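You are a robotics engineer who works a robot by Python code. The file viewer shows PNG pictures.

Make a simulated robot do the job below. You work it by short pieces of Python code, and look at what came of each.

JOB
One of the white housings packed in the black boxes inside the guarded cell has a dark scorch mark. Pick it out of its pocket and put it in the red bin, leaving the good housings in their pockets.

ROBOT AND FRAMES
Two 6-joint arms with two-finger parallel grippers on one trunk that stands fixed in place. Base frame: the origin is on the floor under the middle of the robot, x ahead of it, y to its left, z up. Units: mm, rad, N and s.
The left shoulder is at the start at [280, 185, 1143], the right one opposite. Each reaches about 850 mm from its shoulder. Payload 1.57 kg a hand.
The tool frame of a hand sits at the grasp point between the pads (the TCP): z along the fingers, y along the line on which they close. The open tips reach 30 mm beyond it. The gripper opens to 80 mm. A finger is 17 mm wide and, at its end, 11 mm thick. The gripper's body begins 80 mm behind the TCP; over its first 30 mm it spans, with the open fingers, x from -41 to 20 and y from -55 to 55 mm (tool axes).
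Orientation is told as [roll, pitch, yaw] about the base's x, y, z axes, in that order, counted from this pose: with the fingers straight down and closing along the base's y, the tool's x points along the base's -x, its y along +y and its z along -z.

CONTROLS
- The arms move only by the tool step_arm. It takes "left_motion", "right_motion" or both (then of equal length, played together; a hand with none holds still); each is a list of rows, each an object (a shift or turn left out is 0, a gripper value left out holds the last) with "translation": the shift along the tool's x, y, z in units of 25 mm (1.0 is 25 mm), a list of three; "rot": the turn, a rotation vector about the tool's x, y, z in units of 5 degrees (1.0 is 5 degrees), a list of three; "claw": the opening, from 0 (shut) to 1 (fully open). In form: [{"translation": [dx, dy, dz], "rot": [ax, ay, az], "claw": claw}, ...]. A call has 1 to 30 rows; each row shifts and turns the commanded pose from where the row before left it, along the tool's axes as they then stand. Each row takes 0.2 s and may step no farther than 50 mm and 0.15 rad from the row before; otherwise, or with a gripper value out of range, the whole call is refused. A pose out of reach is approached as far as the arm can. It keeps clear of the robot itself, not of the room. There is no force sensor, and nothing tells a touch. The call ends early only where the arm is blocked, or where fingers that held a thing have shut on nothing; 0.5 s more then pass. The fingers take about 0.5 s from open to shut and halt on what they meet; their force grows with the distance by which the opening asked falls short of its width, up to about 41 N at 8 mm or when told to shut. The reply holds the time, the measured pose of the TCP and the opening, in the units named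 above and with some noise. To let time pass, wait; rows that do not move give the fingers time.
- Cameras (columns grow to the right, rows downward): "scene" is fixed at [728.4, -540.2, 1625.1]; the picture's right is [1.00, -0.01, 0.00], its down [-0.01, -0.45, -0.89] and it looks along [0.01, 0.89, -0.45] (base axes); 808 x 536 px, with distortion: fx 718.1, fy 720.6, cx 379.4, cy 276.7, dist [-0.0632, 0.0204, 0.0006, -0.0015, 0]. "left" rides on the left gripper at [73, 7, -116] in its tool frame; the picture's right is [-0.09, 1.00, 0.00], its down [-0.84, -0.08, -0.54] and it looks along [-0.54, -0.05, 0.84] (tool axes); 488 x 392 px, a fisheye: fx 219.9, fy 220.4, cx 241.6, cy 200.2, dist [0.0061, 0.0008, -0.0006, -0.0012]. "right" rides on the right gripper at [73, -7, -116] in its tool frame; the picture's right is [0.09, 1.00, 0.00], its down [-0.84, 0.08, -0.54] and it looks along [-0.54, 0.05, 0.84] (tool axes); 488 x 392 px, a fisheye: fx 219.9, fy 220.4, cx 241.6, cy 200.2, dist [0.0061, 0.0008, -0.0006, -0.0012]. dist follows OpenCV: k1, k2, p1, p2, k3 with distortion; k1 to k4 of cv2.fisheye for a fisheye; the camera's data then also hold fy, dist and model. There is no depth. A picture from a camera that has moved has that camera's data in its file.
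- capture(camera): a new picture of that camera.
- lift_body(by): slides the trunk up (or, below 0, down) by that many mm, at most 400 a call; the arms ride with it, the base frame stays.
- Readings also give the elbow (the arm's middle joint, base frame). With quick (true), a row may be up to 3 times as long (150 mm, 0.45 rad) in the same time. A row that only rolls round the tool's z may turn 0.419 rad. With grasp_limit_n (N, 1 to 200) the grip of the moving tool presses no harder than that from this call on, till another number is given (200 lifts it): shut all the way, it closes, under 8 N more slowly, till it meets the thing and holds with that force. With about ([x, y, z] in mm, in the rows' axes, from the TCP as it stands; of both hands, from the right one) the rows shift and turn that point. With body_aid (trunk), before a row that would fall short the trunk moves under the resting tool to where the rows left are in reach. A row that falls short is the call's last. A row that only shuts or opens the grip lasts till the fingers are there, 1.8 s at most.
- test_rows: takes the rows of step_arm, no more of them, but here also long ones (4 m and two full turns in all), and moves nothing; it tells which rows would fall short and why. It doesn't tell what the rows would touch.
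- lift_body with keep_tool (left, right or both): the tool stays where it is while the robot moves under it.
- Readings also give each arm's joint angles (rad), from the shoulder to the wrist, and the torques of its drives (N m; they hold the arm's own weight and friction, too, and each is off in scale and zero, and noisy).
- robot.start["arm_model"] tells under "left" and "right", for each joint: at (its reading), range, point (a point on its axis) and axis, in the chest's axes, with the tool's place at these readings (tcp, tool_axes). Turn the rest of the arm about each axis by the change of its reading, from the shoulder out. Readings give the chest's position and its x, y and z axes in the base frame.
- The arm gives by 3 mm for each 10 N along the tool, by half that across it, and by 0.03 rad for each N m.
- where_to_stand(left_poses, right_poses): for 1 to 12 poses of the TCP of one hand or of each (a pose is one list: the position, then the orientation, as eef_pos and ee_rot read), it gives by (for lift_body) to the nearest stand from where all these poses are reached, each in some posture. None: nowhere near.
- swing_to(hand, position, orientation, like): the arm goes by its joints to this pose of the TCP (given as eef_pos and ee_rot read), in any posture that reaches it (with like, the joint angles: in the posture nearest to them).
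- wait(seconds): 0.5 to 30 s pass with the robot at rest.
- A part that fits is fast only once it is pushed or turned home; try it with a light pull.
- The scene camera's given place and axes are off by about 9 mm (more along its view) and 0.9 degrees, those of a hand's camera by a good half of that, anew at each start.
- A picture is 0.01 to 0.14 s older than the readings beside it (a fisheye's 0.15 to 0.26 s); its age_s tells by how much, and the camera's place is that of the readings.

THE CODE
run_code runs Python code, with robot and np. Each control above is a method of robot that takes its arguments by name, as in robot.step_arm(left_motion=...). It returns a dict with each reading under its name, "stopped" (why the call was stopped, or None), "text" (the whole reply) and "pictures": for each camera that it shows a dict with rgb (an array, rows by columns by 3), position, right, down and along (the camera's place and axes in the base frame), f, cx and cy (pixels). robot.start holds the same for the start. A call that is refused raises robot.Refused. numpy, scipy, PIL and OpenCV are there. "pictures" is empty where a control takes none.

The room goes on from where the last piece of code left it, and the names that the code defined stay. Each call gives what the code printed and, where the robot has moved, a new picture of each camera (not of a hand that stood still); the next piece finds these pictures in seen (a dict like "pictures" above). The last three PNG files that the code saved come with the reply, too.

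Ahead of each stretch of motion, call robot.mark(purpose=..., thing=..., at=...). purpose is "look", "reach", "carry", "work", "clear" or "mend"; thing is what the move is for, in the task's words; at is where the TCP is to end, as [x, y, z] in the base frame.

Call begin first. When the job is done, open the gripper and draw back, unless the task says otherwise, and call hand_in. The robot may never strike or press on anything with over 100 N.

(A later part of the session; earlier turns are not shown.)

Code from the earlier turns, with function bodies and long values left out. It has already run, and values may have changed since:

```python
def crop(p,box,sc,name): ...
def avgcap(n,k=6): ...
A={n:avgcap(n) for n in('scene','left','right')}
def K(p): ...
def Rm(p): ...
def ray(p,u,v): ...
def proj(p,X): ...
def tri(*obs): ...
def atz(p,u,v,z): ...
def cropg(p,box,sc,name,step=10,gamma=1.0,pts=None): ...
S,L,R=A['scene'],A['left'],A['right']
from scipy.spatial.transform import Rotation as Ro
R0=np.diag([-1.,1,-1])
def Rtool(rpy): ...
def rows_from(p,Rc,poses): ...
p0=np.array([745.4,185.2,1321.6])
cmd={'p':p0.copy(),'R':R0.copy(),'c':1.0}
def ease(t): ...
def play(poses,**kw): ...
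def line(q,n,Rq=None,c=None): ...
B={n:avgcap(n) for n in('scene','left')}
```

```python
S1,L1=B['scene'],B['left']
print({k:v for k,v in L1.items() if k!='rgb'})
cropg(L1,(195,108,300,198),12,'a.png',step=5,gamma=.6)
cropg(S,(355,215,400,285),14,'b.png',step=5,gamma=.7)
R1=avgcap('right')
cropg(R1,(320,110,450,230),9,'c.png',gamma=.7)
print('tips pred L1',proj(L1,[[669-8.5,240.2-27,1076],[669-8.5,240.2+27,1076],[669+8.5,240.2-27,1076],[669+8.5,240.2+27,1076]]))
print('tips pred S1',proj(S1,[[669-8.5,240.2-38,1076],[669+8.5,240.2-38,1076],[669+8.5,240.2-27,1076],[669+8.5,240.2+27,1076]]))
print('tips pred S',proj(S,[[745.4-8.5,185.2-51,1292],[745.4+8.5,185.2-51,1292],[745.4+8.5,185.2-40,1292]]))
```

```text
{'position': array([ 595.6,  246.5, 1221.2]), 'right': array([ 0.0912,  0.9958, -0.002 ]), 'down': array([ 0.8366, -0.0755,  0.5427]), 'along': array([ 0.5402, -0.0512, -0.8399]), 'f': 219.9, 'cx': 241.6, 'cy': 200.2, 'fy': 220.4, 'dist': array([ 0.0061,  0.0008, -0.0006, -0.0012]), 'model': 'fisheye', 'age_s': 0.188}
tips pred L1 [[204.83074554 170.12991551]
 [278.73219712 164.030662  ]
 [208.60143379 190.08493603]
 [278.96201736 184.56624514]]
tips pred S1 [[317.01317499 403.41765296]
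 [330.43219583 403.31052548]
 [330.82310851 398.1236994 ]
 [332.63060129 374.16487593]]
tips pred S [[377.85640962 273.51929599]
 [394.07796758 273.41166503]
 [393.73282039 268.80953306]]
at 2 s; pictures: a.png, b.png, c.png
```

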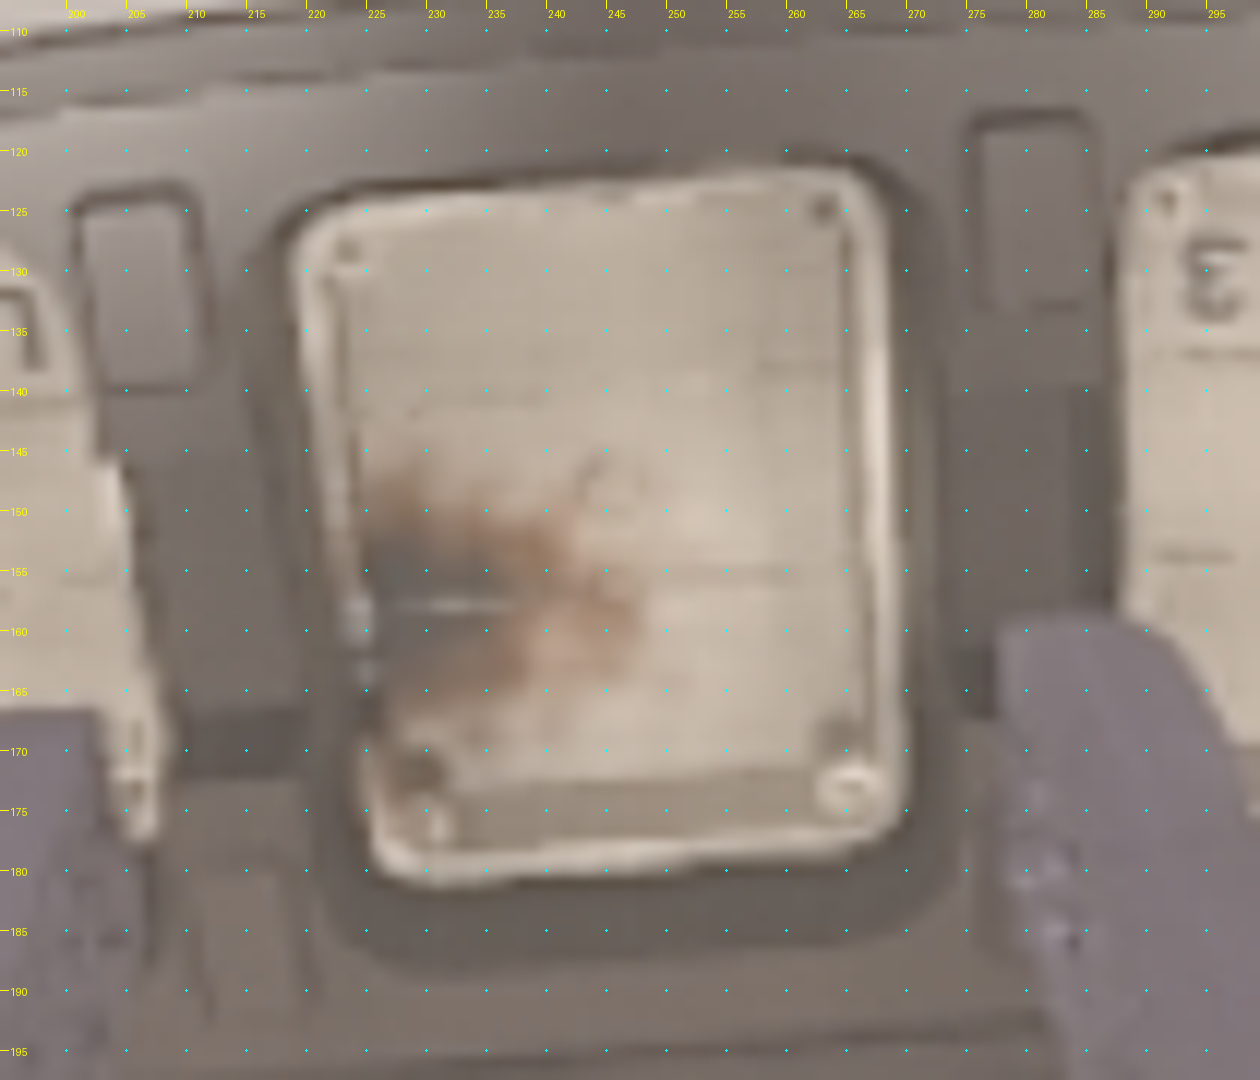

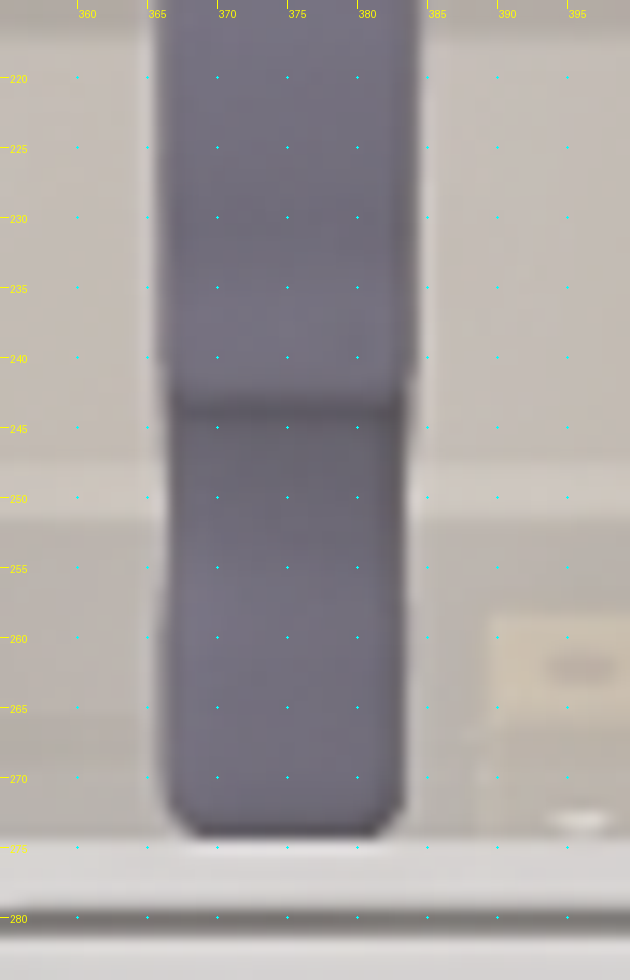

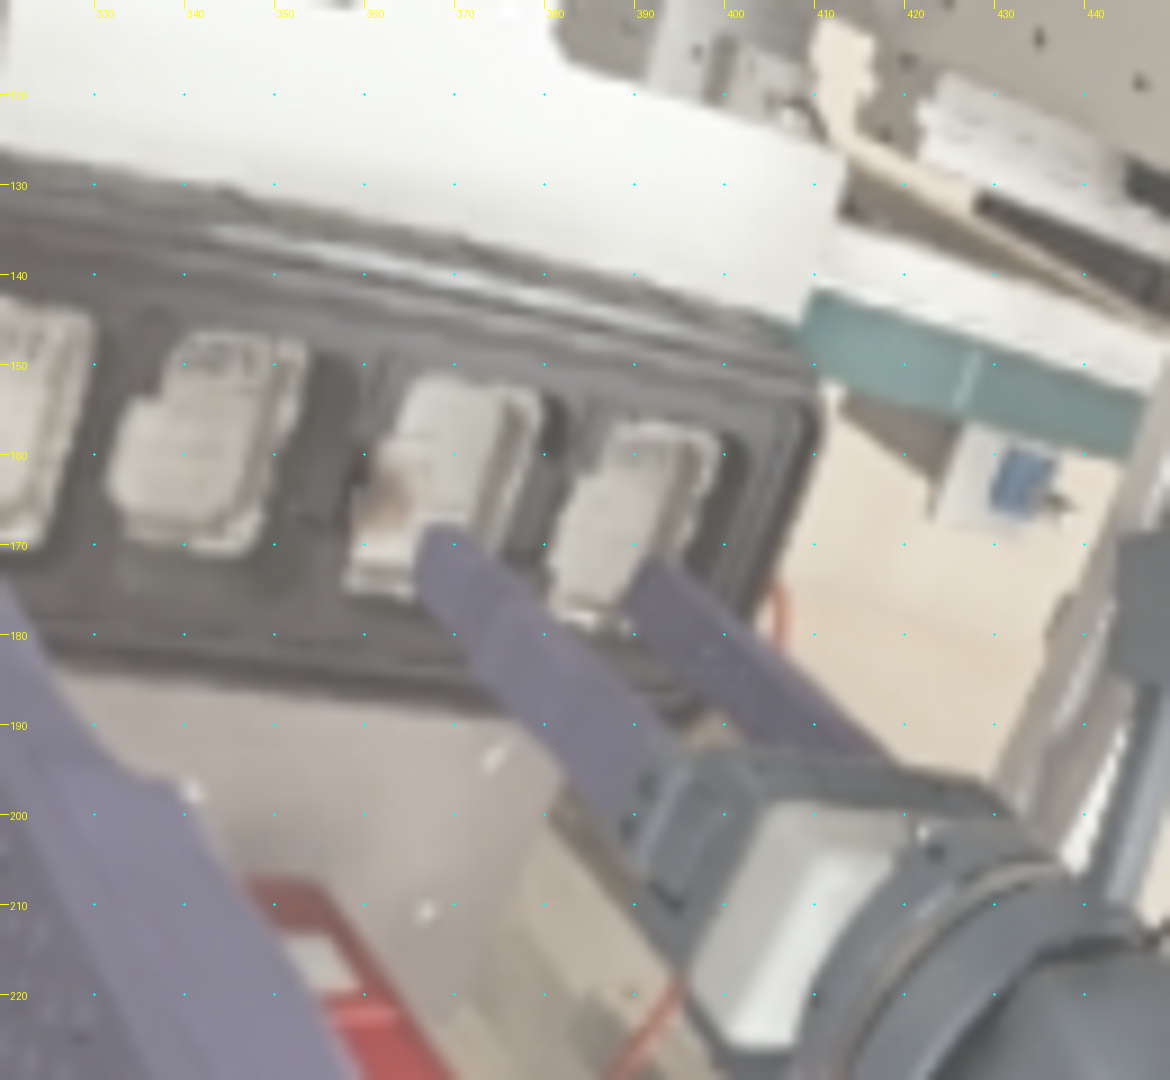

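```python
from scipy.optimize import least_squares
def avgpose(k=10):
    rs=[robot.capture(camera='left') for i in range(k)]
    if 'left_eef_pos' not in rs[0]: print(rs[0].keys())
    return np.mean([r['left_eef_pos'] for r in rs],0),np.mean([r['left_ee_rot'] for r in rs],0),np.mean([r['left_joint torques'] for r in rs],0),np.std([r['left_eef_pos'] for r in rs],0)
ap1=avgpose();print(ap1)
cropg(L1,(60,80,400,290),3.6,'a.png',step=10,gamma=.7)
cropg(L1,(165,150,320,215),8,'b.png',step=5,gamma=.6)
cropg(S,(270,440,370,520),11,'c.png',step=5,gamma=.7)
```

```text
dict_keys(['stopped', 'text', 'taken', 'pictures'])
Traceback (most recent call last):
  File "code7", line 7, in <module>
    ap1=avgpose();print(ap1)
  File "code7", line 6, in avgpose
    return np.mean([r['left_eef_pos'] for r in rs],0),np.mean([r['left_ee_rot'] for r in rs],0),np.mean([r['left_joint torques'] for r in rs],0),np.std([r['left_eef_pos'] for r in rs],0)
                    ~^^^^^^^^^^^^^^^^
KeyError: 'left_eef_pos'
at 2 s; pictures: none, as the robot has not moved
```

```python
cropg(L1,(60,80,400,290),3.6,'a.png',step=10,gamma=.7)
cropg(L1,(165,150,320,215),8,'b.png',step=5,gamma=.6)
cropg(S,(270,440,370,520),11,'c.png',step=5,gamma=.7)
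```

```text
at 2 s; pictures: a.png, b.png, c.png
```

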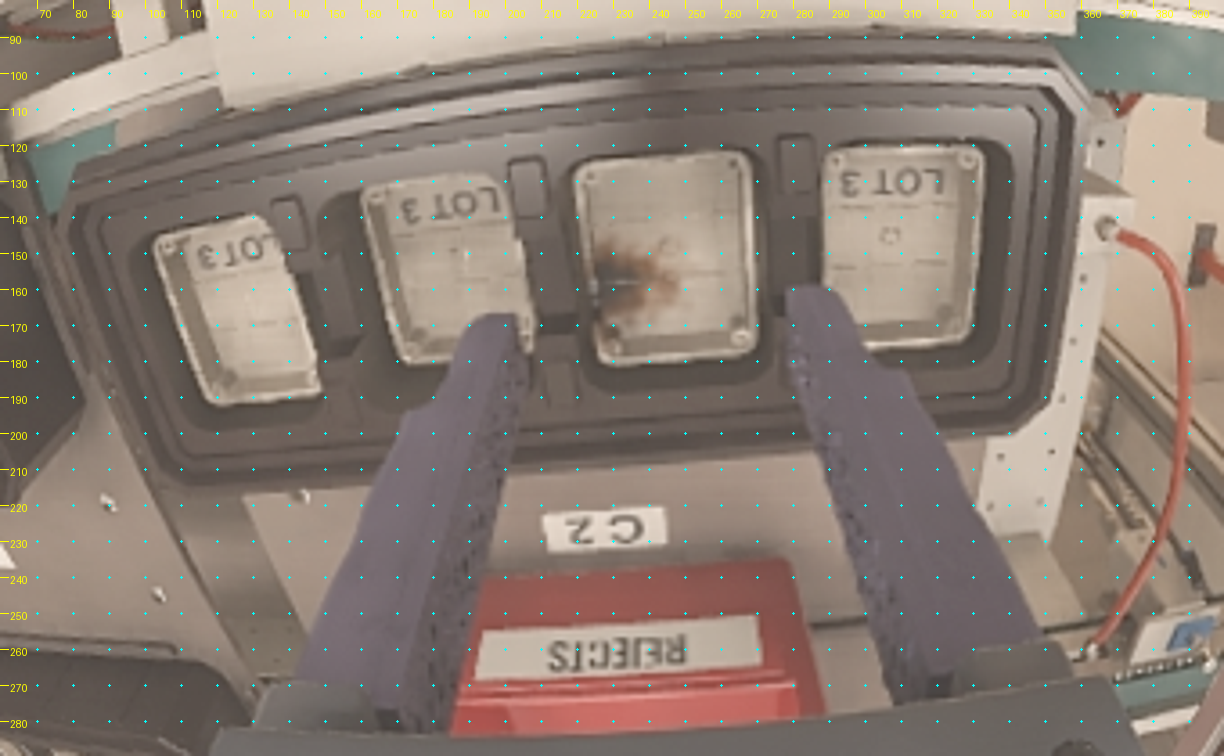

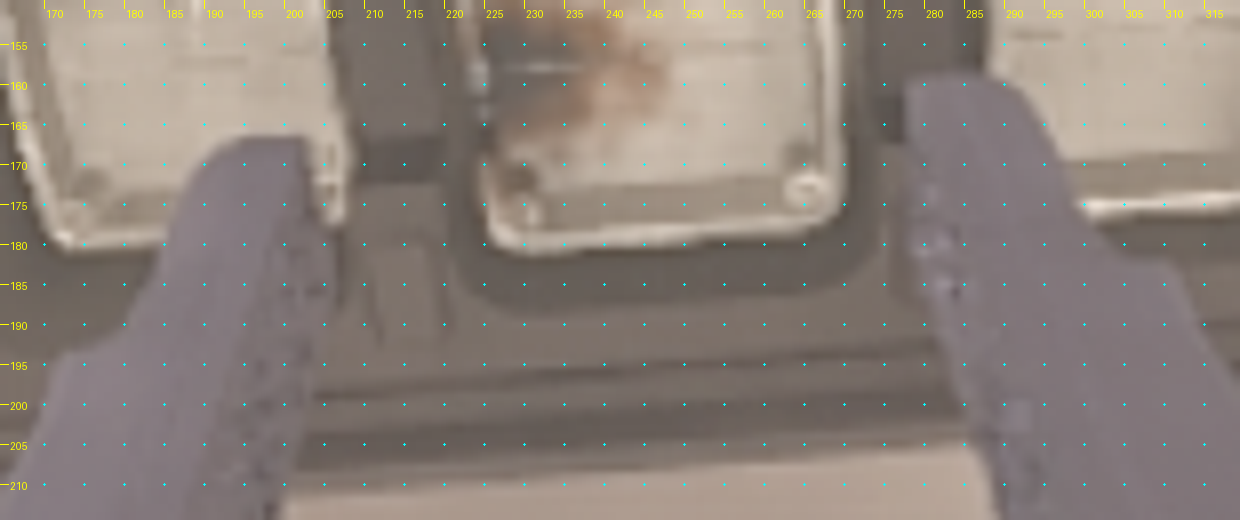

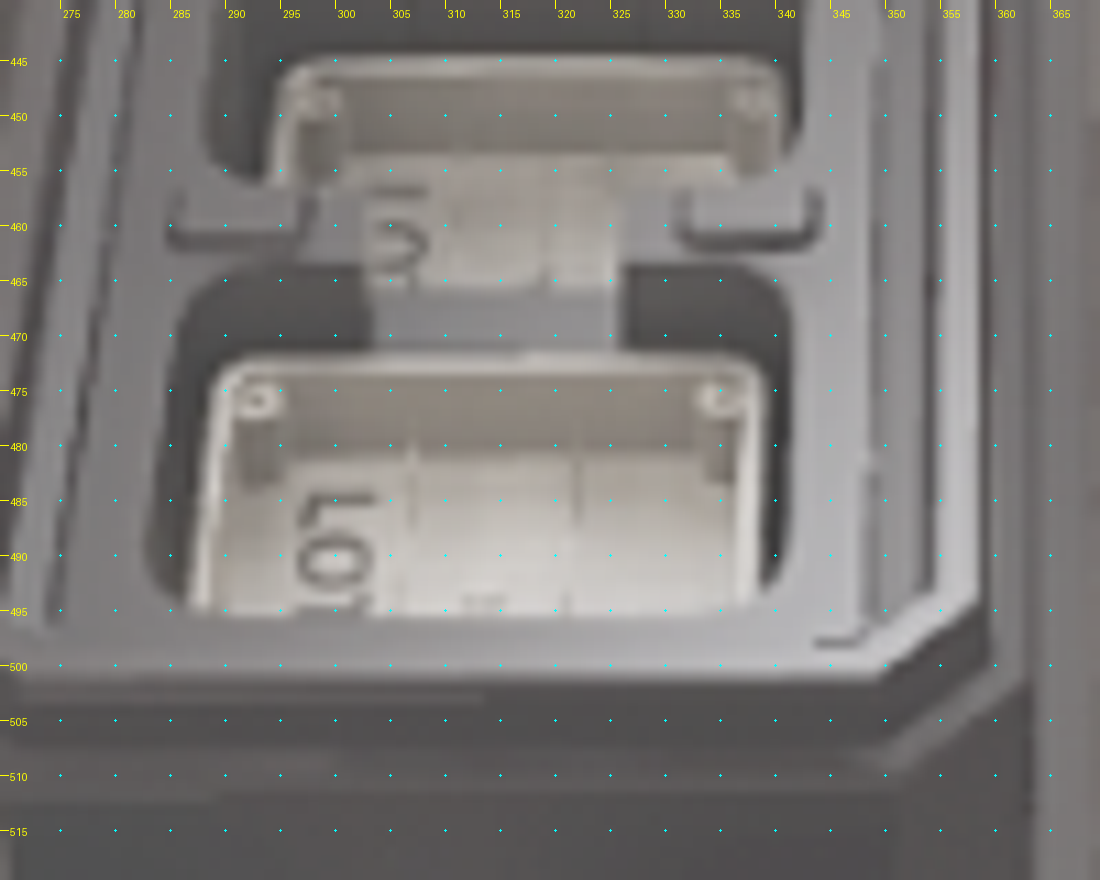

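```python
Mpos=np.array([72.7,6.6,-116.]);Mrot=np.array([[-0.091,0.9959,0],[-0.8373,-0.0765,-0.5414],[-0.5392,-0.0493,0.8408]]).T
u_,_,v_=np.linalg.svd(Mrot);Mrot=u_@v_
def mk(p,pos,Rr):
    q=dict(p);q['position']=pos;q['right'],q['down'],q['along']=Rr.T;return q
tool={'L':np.array([745.4,185.1,1321.8]),'L1':np.array([668.8,240.1,1105.5])}
obs={
'b3a':{'S':(300.7,407.5),'L':(278,57),'L1':(263.1,124.8),'R':(377.5,154.5)},
'b3b':{'S':(338.5,407.5),'L':(279.5,84.5),'L1':(265.3,173),'R':(370.5,175)},
'b4a':{'S':(305,380),'L':(313,57.5),'L1':(328.3,123.7),'R':(397.5,159)},
'b4b':{'S':(340.3,380),'L':(313.3,84.5),'L1':(325,170.5),'R':(390,179)},
'b2b':{'S':(338,448.7),'L1':(205.5,173)},
'b1b':{'S':(335,475.7),'L1':(145.5,185.5)},
't23m':{'S':(296,424),'L':(249.5,57),'L1':(206,132.2)},
't23p':{'S':(339,424),'L':(252.5,87),'L1':(215.3,186.5)},
't34m':{'S':(299.5,393),'L':(287,55),'L1':(280.5,125.3)},
't12m':{'S':(291,458.3),'L':(211.8,60.5),'L1':(140,142)},
't12p':{'S':(337.6,458.3),'L':(215.5,91)},
'lab':{'S':(417.5,461.7),'L':(252.6,132.6),'L1':(227.5,226.5)},
'screw':{'S':(392,402.5),'L':(310.5,116.5),'R':(374.5,193.5)},
'screw2':{'L':(192,126),'L1':(144,217),'R':(289.3,185.3)},
'hose':{'L':(344.5,86),'L1':(366.7,143)},
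'binA':{'S':(630,415),'L':(231,258.5)},
'binB':{'S':(597,348),'L':(296.5,253.5)},
}
# tool-frame features: (camera, tool pose key, point, pixel, sigma)
tobs=[('S','L',(0,-49,29.5),(374.8,274.2),.7),('S','L1',(0,-36,29.5),(311.7,402.3),.6),
('L1','L1',(8,-27,29.3),(202.5,166.6),.8),('L1','L1',(8,27,29.3),(277.6,159.3),.8),
('L1','L1',(-8,-27,29),(207,186.5),1.2),('L1','L1',(-8,27,29),(278,180),1.2),
('L','L',(8,-40,29.3),(185.7,168.2),.8),('L','L',(8,40,29.3),(295.5,158),.8)]
def cams(x):
    C={'S':mk(S,S['position']+x[0:3],Ro.from_rotvec(x[3:6]).as_matrix()@Rm(S)),'R':mk(R,R['position']+x[6:9],Ro.from_rotvec(x[9:12]).as_matrix()@Rm(R))}
    T={}
    for i,k in enumerate(tool):
        d=x[18+6*i:24+6*i];Rt=Ro.from_rotvec(d[3:]).as_matrix()@R0;pt=tool[k]+d[:3];T[k]=(pt,Rt)
        C[k]=mk(L,pt+Rt@(Mpos+x[12:15]),Rt@Ro.from_rotvec(x[15:18]).as_matrix()@Mrot)
    return C,T
def BA():
    n0=18+6*len(tool)
    sig=np.array([6,8,6]+[.01]*3+[3]*3+[.006]*3+[3]*3+[.006]*3+([.5]*3+[.0015]*3)*len(tool))
    C,T=cams(np.zeros(n0))
    X0=np.concatenate([tri(*[(C[c],*uv) for c,uv in o.items()])[0] for o in obs.values()])
    def res(x):
        C,T=cams(x);r=[x[:n0]/sig]
        for j,o in enumerate(obs.values()):
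            for c,uv in o.items(): r.append((proj(C[c],x[n0+3*j:n0+3*j+3])[0]-uv)/(.8 if c=='R' else .5))
        for c,k,p,uv,sg in tobs: r.append((proj(C[c],T[k][0]+T[k][1]@np.array(p))[0]-uv)/sg)
        return np.concatenate(r)
    so=least_squares(res,np.r_[np.zeros(n0),X0],x_scale=np.r_[sig,np.ones(len(X0))],loss='soft_l1')
    cov=np.linalg.inv(so.jac.T@so.jac);sd=np.sqrt(np.diag(cov))
    print('cost',so.cost,len(so.fun));print(so.x[:n0].round(3).reshape(-1,6))
    for j,k in enumerate(obs): print(k,so.x[n0+3*j:n0+3*j+3].round(1),sd[n0+3*j:n0+3*j+3].round(1))
    print(so.fun[-2*len(tobs):].round(1))
    return cams(so.x)
np.set_printoptions(suppress=True,linewidth=150)
C,T=BA()
```

```text
cost 19.345570797055203 144
[[ 4.264 14.001  6.429 -0.015 -0.005 -0.009]
 [ 3.196 -1.208 -0.222 -0.003 -0.005 -0.006]
 [-1.782 -1.133 -2.354 -0.012 -0.003  0.002]
 [-0.025  0.016 -0.351  0.     0.     0.   ]
 [-0.06  -0.012  0.309  0.    -0.    -0.   ]]
b3a [ 647.5  263.5 1021.7] [0.9 0.9 1.7]
b3b [ 699.1  263.2 1020.9] [1.  1.  1.8]
b4a [ 648.9  328.4 1021.1] [1.  1.4 2.3]
b4b [ 700.5  328.2 1020.8] [1.1 1.3 2.1]
b2b [ 699.7  198.4 1004.8] [1.  1.  1.5]
b1b [ 698.5  130.9 1021.3] [1.  1.2 1.4]
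t23m [ 645.9  211.8 1035.1] [0.8 0.8 1.5]
t23p [ 701.5  212.  1034.5] [0.9 0.9 1.4]
t34m [ 645.5  277.4 1035.9] [0.9 1.  1.8]
t12m [ 645.1  146.8 1035.1] [0.9 1.  1.3]
t12p [ 701.6  146.3 1034.9] [1.  1.2 1.6]
lab [805.  208.2 972.1] [1.3 1.4 1.8]
screw [775.8 338.3 971.6] [1.4 2.2 2.9]
screw2 [775.9  80.7 971.8] [1.9 1.8 3. ]
hose [709.2 447.  910.5] [2.2 3.9 6. ]
binA [1047.5  136.  1102.6] [2.4 2.2 2.3]
binB [1052.9  286.8 1098.5] [2.7 2.5 2.5]
[-0.5 -1.3  0.7 -0.7  1.  -0.3 -1.2  0.5 -0.1 -0.9 -0.8 -0.7  1.   0.1 -1.9  0.6]
at 2 s; pictures: none, as the robot has not moved
```

```python
cS,cL1=C['S'],C['L1']
print('notch23 floor +x,+y corner',tri((cS,328.3,431),(cL1,219.3,166.5)))
print('notch23 floor +x,-y corner',tri((cS,328.2,436.7),(cL1,208.3,167.3)))
print('notch23 top +x,-y corner',tri((cS,328.3,428.5),(cL1,208,172.5)))
print('notch34 top +x,-y corner',tri((cS,330.3,397.3),(cL1,274,167.5)))
print('notch34 floor +x,-y corner',tri((cS,330.5,405),(cL1,273,161.7)))
for z in(1019,1021,1023,1025):
    print(z,'rim+y outer S',atz(cS,320,404.5,z).round(1),'L1',atz(cL1,269.3,150,z).round(1),'| rim-y outer S',atz(cS,313,426.5,z).round(1),'L1',atz(cL1,220.8,147,z).round(1))
for z in(1017,1019,1021,1023):
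    print(z,'floor23 S',atz(cS,318,431,z).round(1),atz(cS,318,436.7,z).round(1),'L1',atz(cL1,217.8,155,z).round(1),atz(cL1,205.8,155,z).round(1),'floor34 far S',atz(cS,320,400.3,z).round(1),'L1',atz(cL1,272.7,150,z).round(1),atz(cL1,284,150,z).round(1))
print('boss c',atz(cL1,223.4,128.5,1021.3).round(1))
print('x rim',atz(cL1,243,122.5,1023).round(1),atz(cL1,248,180.3,1023).round(1))
print('notch x',atz(cS,307,428.5,1032).round(1),atz(cS,328.5,428.5,1032).round(1))
np.set_printoptions(linewidth=200)
g=S['rgb'].mean(2)
for v in range(388,458): print(v,g[v,[295,303,310,313,316,323,326,331,338]].round().astype(int))
```

```text
notch23 floor +x,+y corner (array([ 687.1,  216.8, 1019.1]), [0.1, 0.1])
notch23 floor +x,-y corner (array([ 687.1,  205.4, 1018.9]), [0.2, 0.2])
notch23 top +x,-y corner (array([ 687.4,  206.7, 1031.3]), [0.3, 0.3])
notch34 top +x,-y corner (array([ 687.7,  270.9, 1032.7]), [0.3, 0.3])
notch34 floor +x,-y corner (array([ 687.6,  271.9, 1018.9]), [0.3, 0.3])
1019 rim+y outer S [ 673.3  273.4 1019. ] L1 [ 674.3  268.4 1019. ] | rim-y outer S [ 666.4  226.3 1019. ] L1 [ 666.6  221.2 1019. ]
1021 rim+y outer S [ 673.5  270.8 1021. ] L1 [ 673.5  268.2 1021. ] | rim-y outer S [ 666.6  223.9 1021. ] L1 [ 665.9  221.4 1021. ]
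1023 rim+y outer S [ 673.7  268.2 1023. ] L1 [ 672.8  268.  1023. ] | rim-y outer S [ 666.8  221.4 1023. ] L1 [ 665.3  221.6 1023. ]
1025 rim+y outer S [ 673.9  265.6 1025. ] L1 [ 672.   267.8 1025. ] | rim-y outer S [ 667.  219. 1025.] L1 [ 664.6  221.9 1025. ]
1017 floor23 S [ 673.2  219.5 1017. ] [ 673.8  208.1 1017. ] L1 [ 675.4  216.8 1017. ] [ 674.   204.7 1017. ] floor34 far S [ 672.7  285.5 1017. ] L1 [ 675.3  272.1 1017. ] [ 676.1  283.6 1017. ]
1019 floor23 S [ 673.4  217.1 1019. ] [ 674.   205.7 1019. ] L1 [ 674.7  217.1 1019. ] [ 673.2  205.1 1019. ] floor34 far S [ 672.9  282.9 1019. ] L1 [ 674.5  271.8 1019. ] [ 675.3  283.2 1019. ]
1021 floor23 S [ 673.6  214.6 1021. ] [ 674.2  203.3 1021. ] L1 [ 673.9  217.3 1021. ] [ 672.5  205.5 1021. ] floor34 far S [ 673.1  280.2 1021. ] L1 [ 673.8  271.6 1021. ] [ 674.6  282.9 1021. ]
1023 floor23 S [ 673.8  212.2 1023. ] [ 674.4  200.9 1023. ] L1 [ 673.2  217.6 1023. ] [ 671.8  205.9 1023. ] floor34 far S [ 673.2  277.6 1023. ] L1 [ 673.   271.3 1023. ] [ 673.8  282.5 1023. ]
boss c [ 647.7  226.2 1021.3]
x rim [ 643.4  245.  1023. ] [ 704.   244.7 1023. ]
notch x [ 660.2  206.5 1032. ] [ 688.   206.1 1032. ]
388 [ 76 102  85  93 127 143 140 130 127]
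389 [ 77 106 124 148 132 147 144 134 126]
390 [ 77 107 117 146 138 154 152 138 132]
391 [ 77 104 130  96 141 159 159 147 119]
392 [ 76  81 126  75 146 163 160 104  89]
393 [ 75  78  90 127 147 163 159  79  87]
394 [ 73  81 125  96 143 165 164  78  90]
395 [ 66  76 107  98 150 187 168  80  74]
396 [ 64  68 100 128 149 167 161  85  66]
397 [70 52 74 73 75 72 71 70 57]
398 [78 54 64 62 63 65 67 51 54]
399 [78 55 65 64 65 67 68 52 55]
400 [69 54 66 65 68 71 70 51 53]
401 [57 53 68 75 77 81 80 50 53]
402 [53 50 60 76 77 81 79 48 51]
403 [50 48 64 75 77 77 76 45 49]
404 [51 45 61 72 74 93 91 65 53]
405 [ 48  86 120 127 132 165 165 155 100]
406 [ 47 103 127 140 144 145 144 144 115]
407 [ 46  93  93  95  96  94  92  94 128]
408 [ 44 109  99  99 100  98  97 101 141]
409 [ 44 106  94  95  95  94  94  95 157]
410 [47 87 93 95 99 95 94 97 85]
411 [ 46  91  90  97 100  97  96  99  80]
412 [46 89 87 92 91 88 91 92 82]
413 [ 45  89  97 105 104 104 110 105  81]
414 [ 45  97 127 118 125 134 132 127  80]
415 [ 45 113 135 134 133 143 131 133  88]
416 [ 46 131 142 145 139 146 137 136 128]
417 [ 47 128 146 151 147 151 133 145 143]
418 [ 46 132 150 156 156 157 133 151 140]
419 [ 46 139 162 146 168 166 134 161 145]
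420 [ 51 142 167 150 170 167 135 162 147]
421 [ 66 152 170 149 172 163 137 160 147]
422 [ 80 132 171 158 175 165 125 124 110]
423 [ 84  87 172 166 176 165 118  97  96]
424 [ 85  85 173 166 180 158 113  97 100]
425 [ 86  87 178 171 182 129 113  98 101]
426 [ 69  87 156 162 140 108 109  99  66]
427 [ 62  87  63  67  56 108 108 102  67]
428 [ 66  74  60  59  47 107 116  82  68]
429 [62 56 62 59 48 86 84 59 60]
430 [53 55 62 57 46 54 46 59 57]
431 [55 54 70 76 73 73 71 60 57]
432 [54 55 86 89 91 95 95 59 57]
433 [54 56 86 88 90 93 94 58 57]
434 [52 55 87 89 91 94 94 58 56]
435 [53 55 87 91 92 97 96 58 56]
436 [51 56 79 80 83 85 85 57 55]
437 [51 55 62 62 62 65 65 58 55]
438 [51 53 54 54 54 56 55 57 55]
439 [51 53 52 53 53 54 54 56 54]
440 [51 53 52 52 53 54 53 54 53]
441 [50 52 51 51 52 53 52 53 52]
442 [49 50 51 50 50 51 51 53 51]
443 [47 47 48 48 48 48 48 49 49]
444 [47 45 45 45 45 45 45 46 46]
445 [ 43 100 122 123 123 124 123 107  76]
446 [ 43 118 132 126 119 123 123 126 108]
447 [ 71  80  88  93  98  97  97 102  88]
448 [ 78  80  89  93  96  92  92  96 108]
449 [ 86  79  88  93  95  94  94  97 112]
450 [ 92  78  87  89  90  90  91  93 108]
451 [105  77  86  86  88  89  90  92  87]
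452 [117  74  83  85  87  87  89  90  88]
453 [124  72  82  84  87  84  89  87  89]
454 [128 100 117 116 116 121 112 126  88]
455 [133 110 124 124 123 118 115 130  89]
456 [123 105 120 121 121 117 114 127 114]
457 [ 94  93 119 119 120 126 114 109 125]
at 2 s; pictures: none, as the robot has not moved
```

```python
g=np.array([672.5,244.6,1049.0])
robot.mark(purpose='reach',thing='scorched white housing',at=g.tolist())
ps=[];a=cmd['p'].copy()
for t,h in zip([.15,.45,.72,.88,.96,1],[.35,.85,1,1,1,1]):
    ps.append((np.r_[a[:2]+(g-a)[:2]*h,a[2]+(g-a)[2]*t],R0,None))
r=play(ps)
B2={n:avgcap(n) for n in('scene','left')};S2,L2=B2['scene'],B2['left'];print(L2['position'])
cropg(L2,(170,125,310,230),9,'a.png',step=5,gamma=.6)
cropg(S2,(280,380,360,460),13,'b.png',step=5,gamma=.6)
print(proj(cS,[[672.3,244.7-36,1020.3]]))
```

```text
{'stopped': None, 'time': 3.8, 'left_eef_pos': [670.7, 245.2, 1050.0], 'left_ee_rot': [0.0, 0.003, -0.001], 'left_finger_gap': 54.0, 'left_joint torques': [-0.68, -10.16, -0.22, -3.69, -0.03, -0.18, 0.22], 'left_elbow': [431.9, 207.9, 1436.0], 'chest position': [280.1, 0.1, 1142.4]}
[ 598.3  250.6 1167.1]
[[316.74503629 434.42163755]]
at 4 s; pictures: scene, left, a.png, b.png
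```

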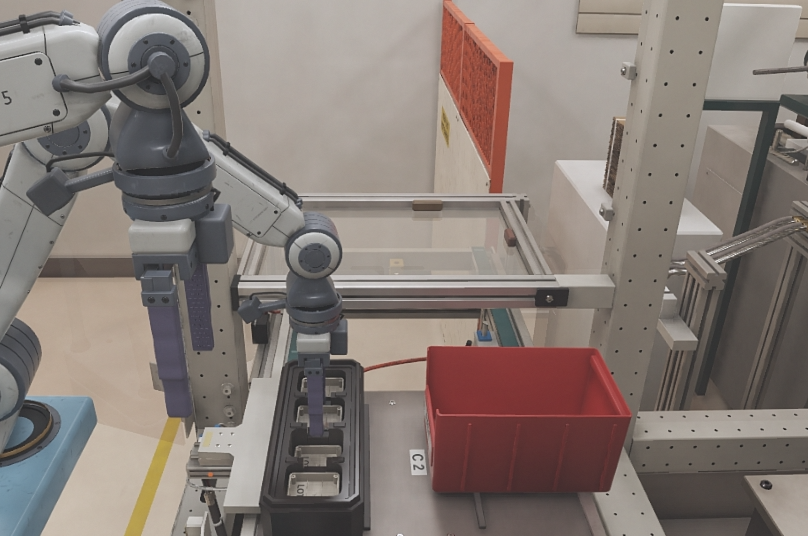

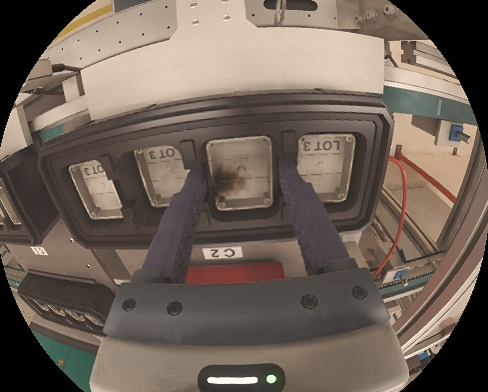

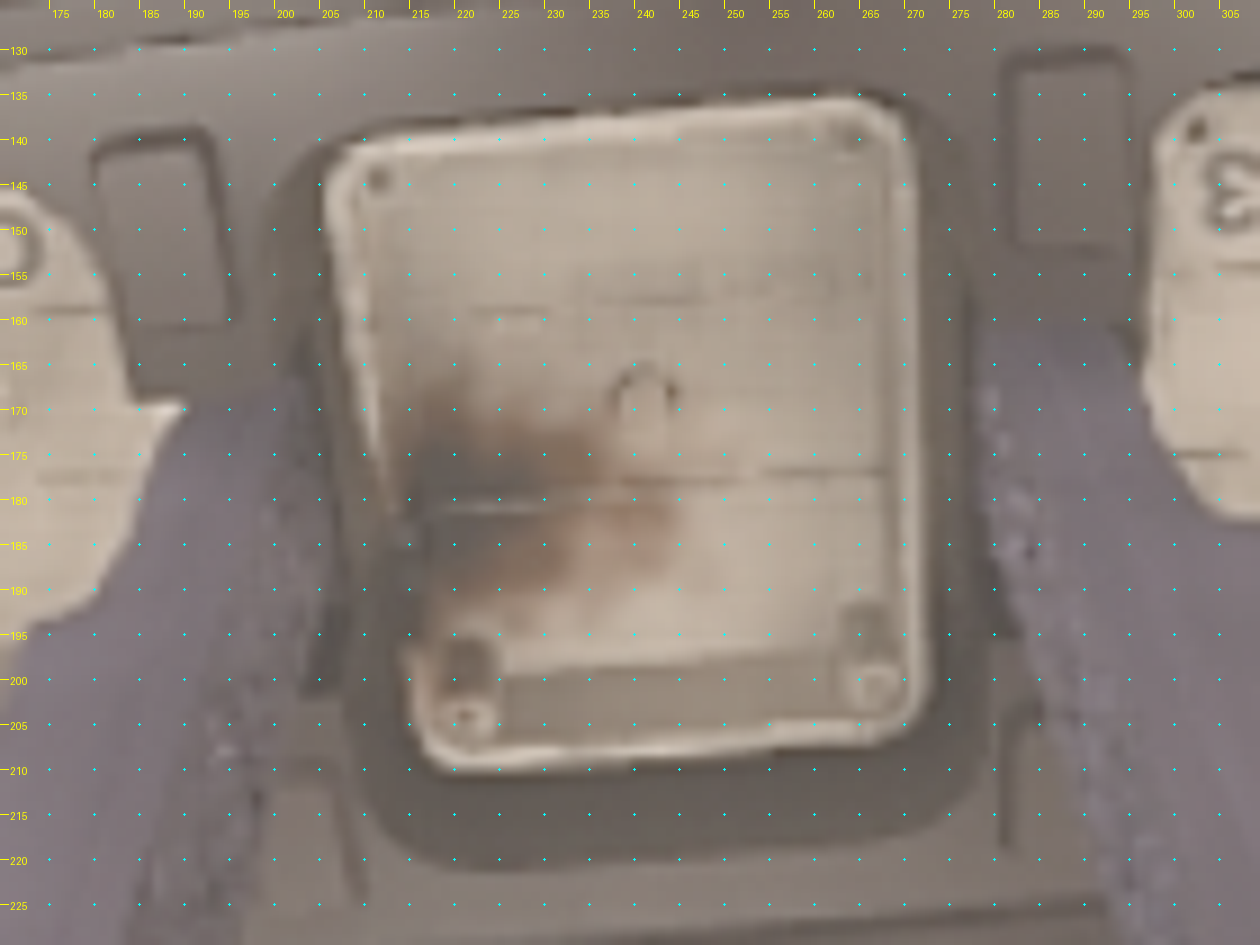

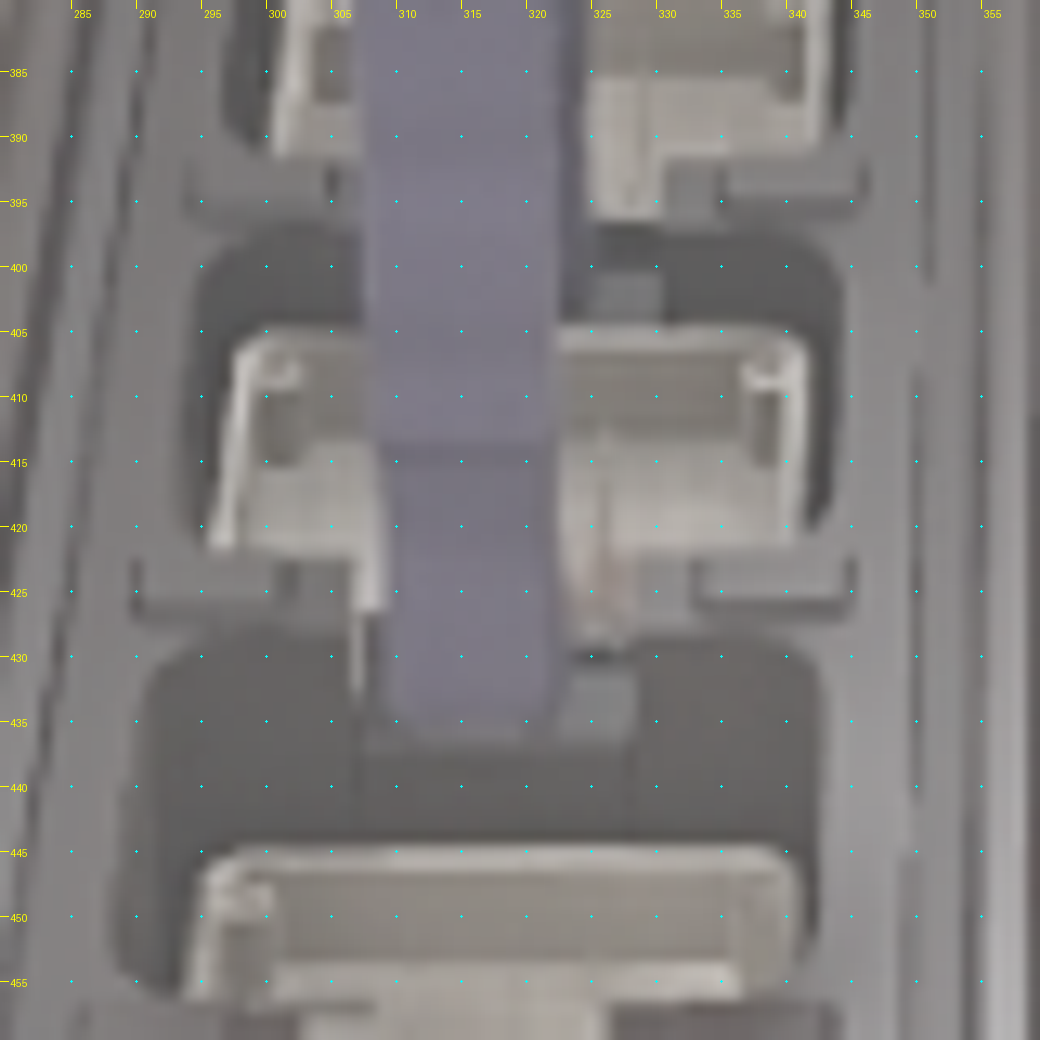

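```python
g=np.array([672.5,244.6,1048.1])
robot.mark(purpose='reach',thing='scorched white housing',at=g.tolist())
r=play([(g,R0,None),(g,R0,0.0)],grasp_limit_n=18)
B3={n:avgcap(n) for n in('scene','left')};S3,L3=B3['scene'],B3['left'];print(L3['position'])
cropg(L3,(170,125,310,230),9,'a.png',step=5,gamma=.6)
cropg(S3,(280,380,360,460),13,'b.png',step=5,gamma=.6)
```

```text
{'stopped': None, 'time': 4.9, 'left_eef_pos': [670.9, 245.2, 1050.0], 'left_ee_rot': [0.0, 0.003, -0.001], 'left_finger_gap': 45.4, 'left_joint torques': [-0.91, -9.13, 0.0, -3.17, -0.04, -0.12, 0.21], 'left_elbow': [431.9, 207.9, 1436.0], 'chest position': [280.0, 0.1, 1142.4]}
[ 598.4  250.5 1167. ]
at 5 s; pictures: scene, left, a.png, b.png
```

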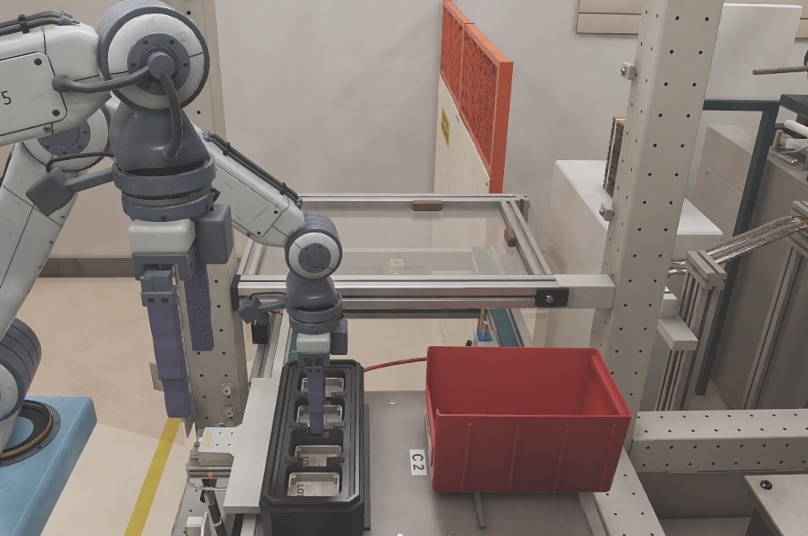

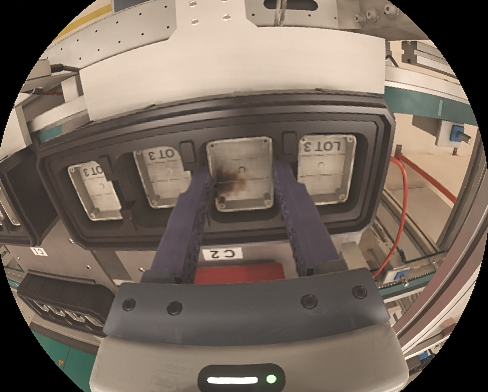

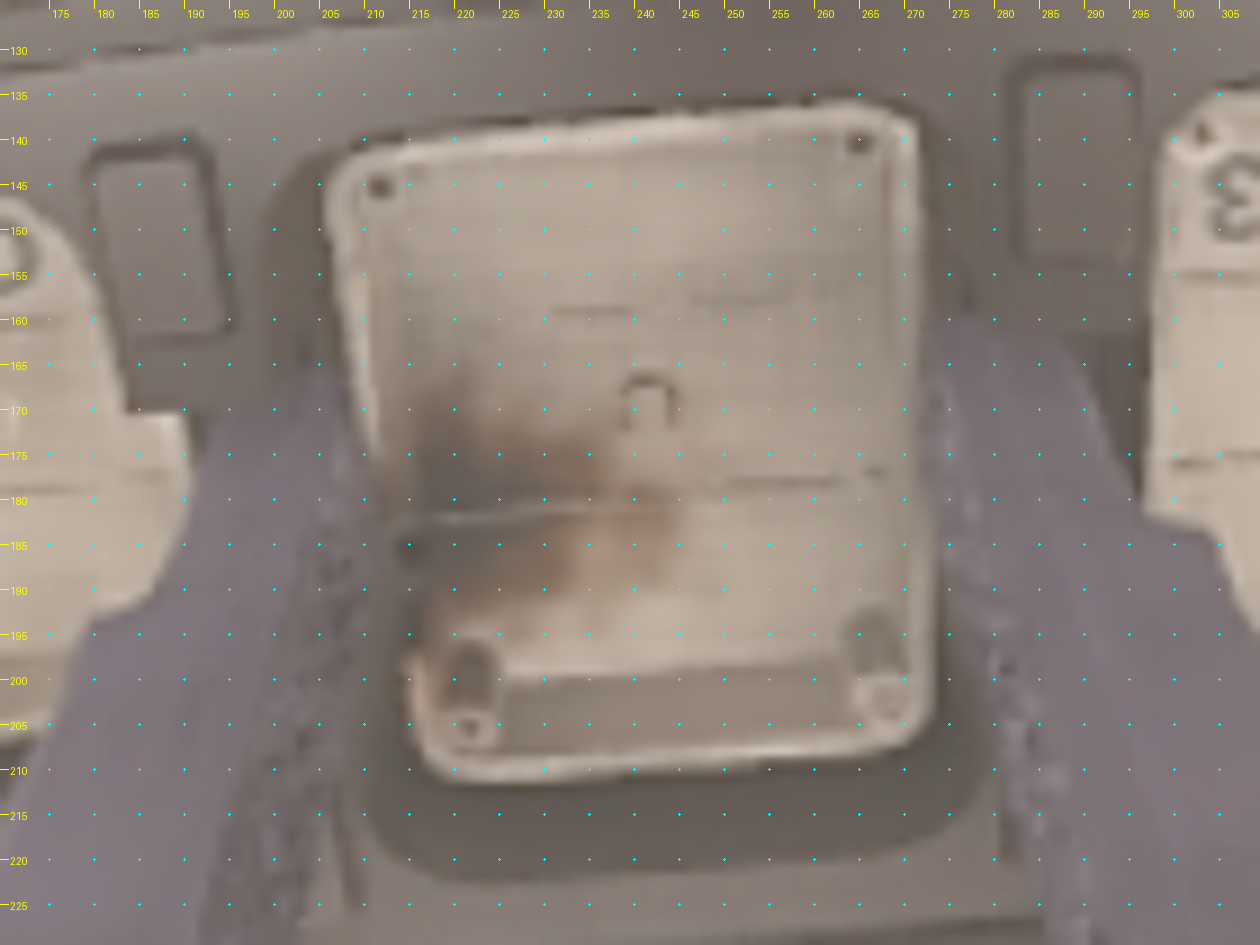

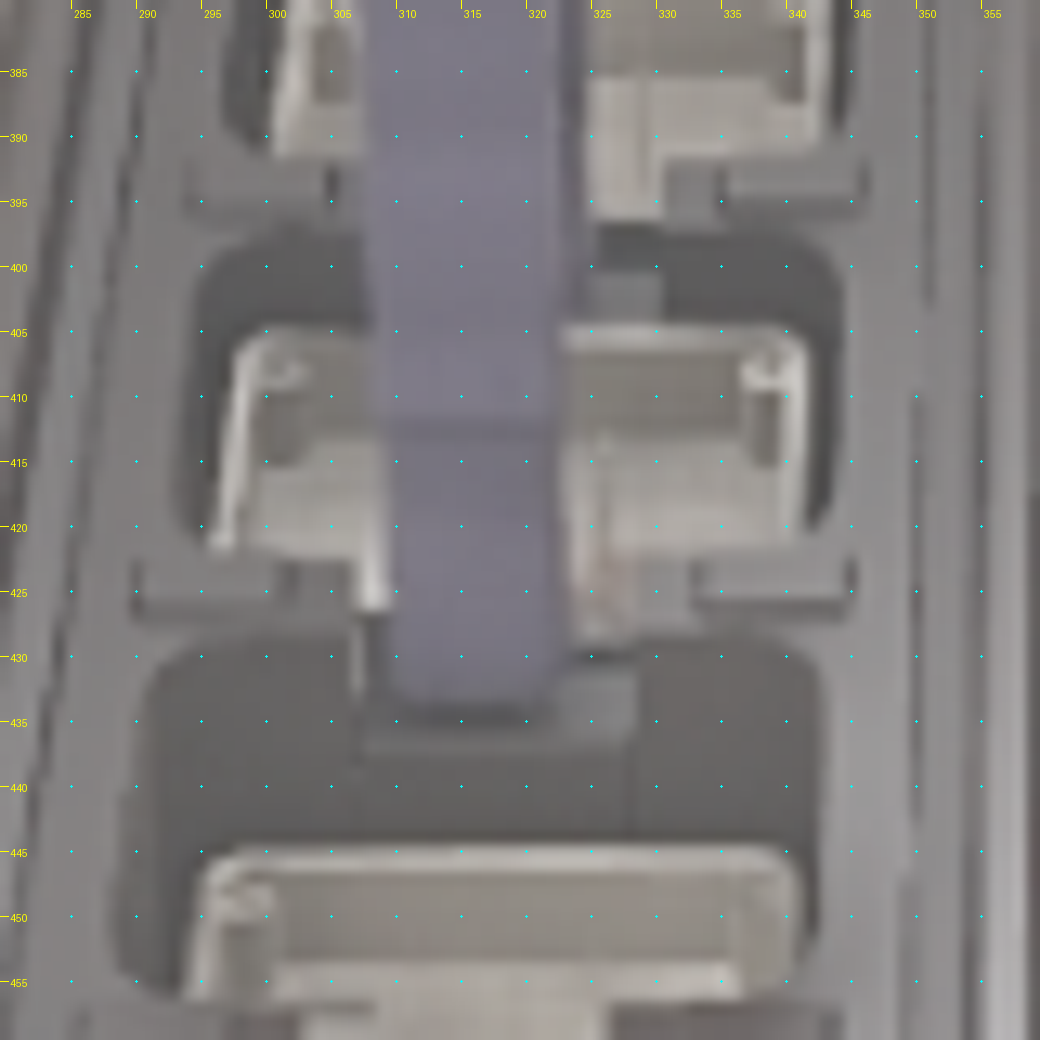

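```python
robot.mark(purpose='carry',thing='scorched white housing',at=[672.5,244.6,1105])
r=play(line([672.5,244.6,1105],6))
B4={n:avgcap(n) for n in('scene','left')};S4,L4=B4['scene'],B4['left'];print(L4['position'])
cropg(L4,(150,105,330,240),7,'a.png',step=10,gamma=.7)
cropg(S4,(270,340,380,470),8,'b.png',step=10,gamma=.7)
cL=C['L']
print('bin front top corner',tri((cS,437,413),(cL,217,166)))
print('bin foot -y',tri((cS,433,490),(cL,224,143)),'foot +y',tri((cL,288,138.5),(cL1,279,235)))
print('front wall top +y',tri((cS,426.5,385),(cL,290,148.5)),tri((cL,290,148.5),(cL1,280,271)))
print('front wall top -y',tri((cL,225,153.5),(cL1,190,274)))
print('far rim corner',atz(cS,428,346.5,1100).round())
print('floor',[atz(cL,*uv,975).round() for uv in[(235,223.5),(285,219.5)]])
```

```text
{'stopped': None, 'time': 6.6, 'left_eef_pos': [672.5, 244.6, 1104.4], 'left_ee_rot': [0.0, 0.003, -0.001], 'left_finger_gap': 45.3, 'left_joint torques': [-0.88, -11.22, -0.34, -5.02, 0.03, 0.08, 0.17], 'left_elbow': [407.4, 203.7, 1447.1], 'chest position': [280.2, 0.1, 1142.3]}
[ 599.5  250.5 1219.7]
bin front top corner (array([ 818.7,  140.3, 1106.7]), [0.2, 0.2])
bin foot -y (array([819.6, 144.4, 982.6]), [0.3, 0.3]) foot +y (array([820.7, 283.8, 982.7]), [0.1, 0.1])
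front wall top +y (array([ 819.6,  274. , 1049.7]), [0.1, 0.1]) (array([ 818.9,  274.5, 1051.6]), [0.9, 0.9])
front wall top -y (array([ 823.2,  153.4, 1042.9]), [4.0, 4.0])
far rim corner [ 821.  292. 1100.]
floor [array([1048.,  144.,  975.]), array([1048.,  280.,  975.])]
at 7 s; pictures: scene, left, a.png, b.png
```

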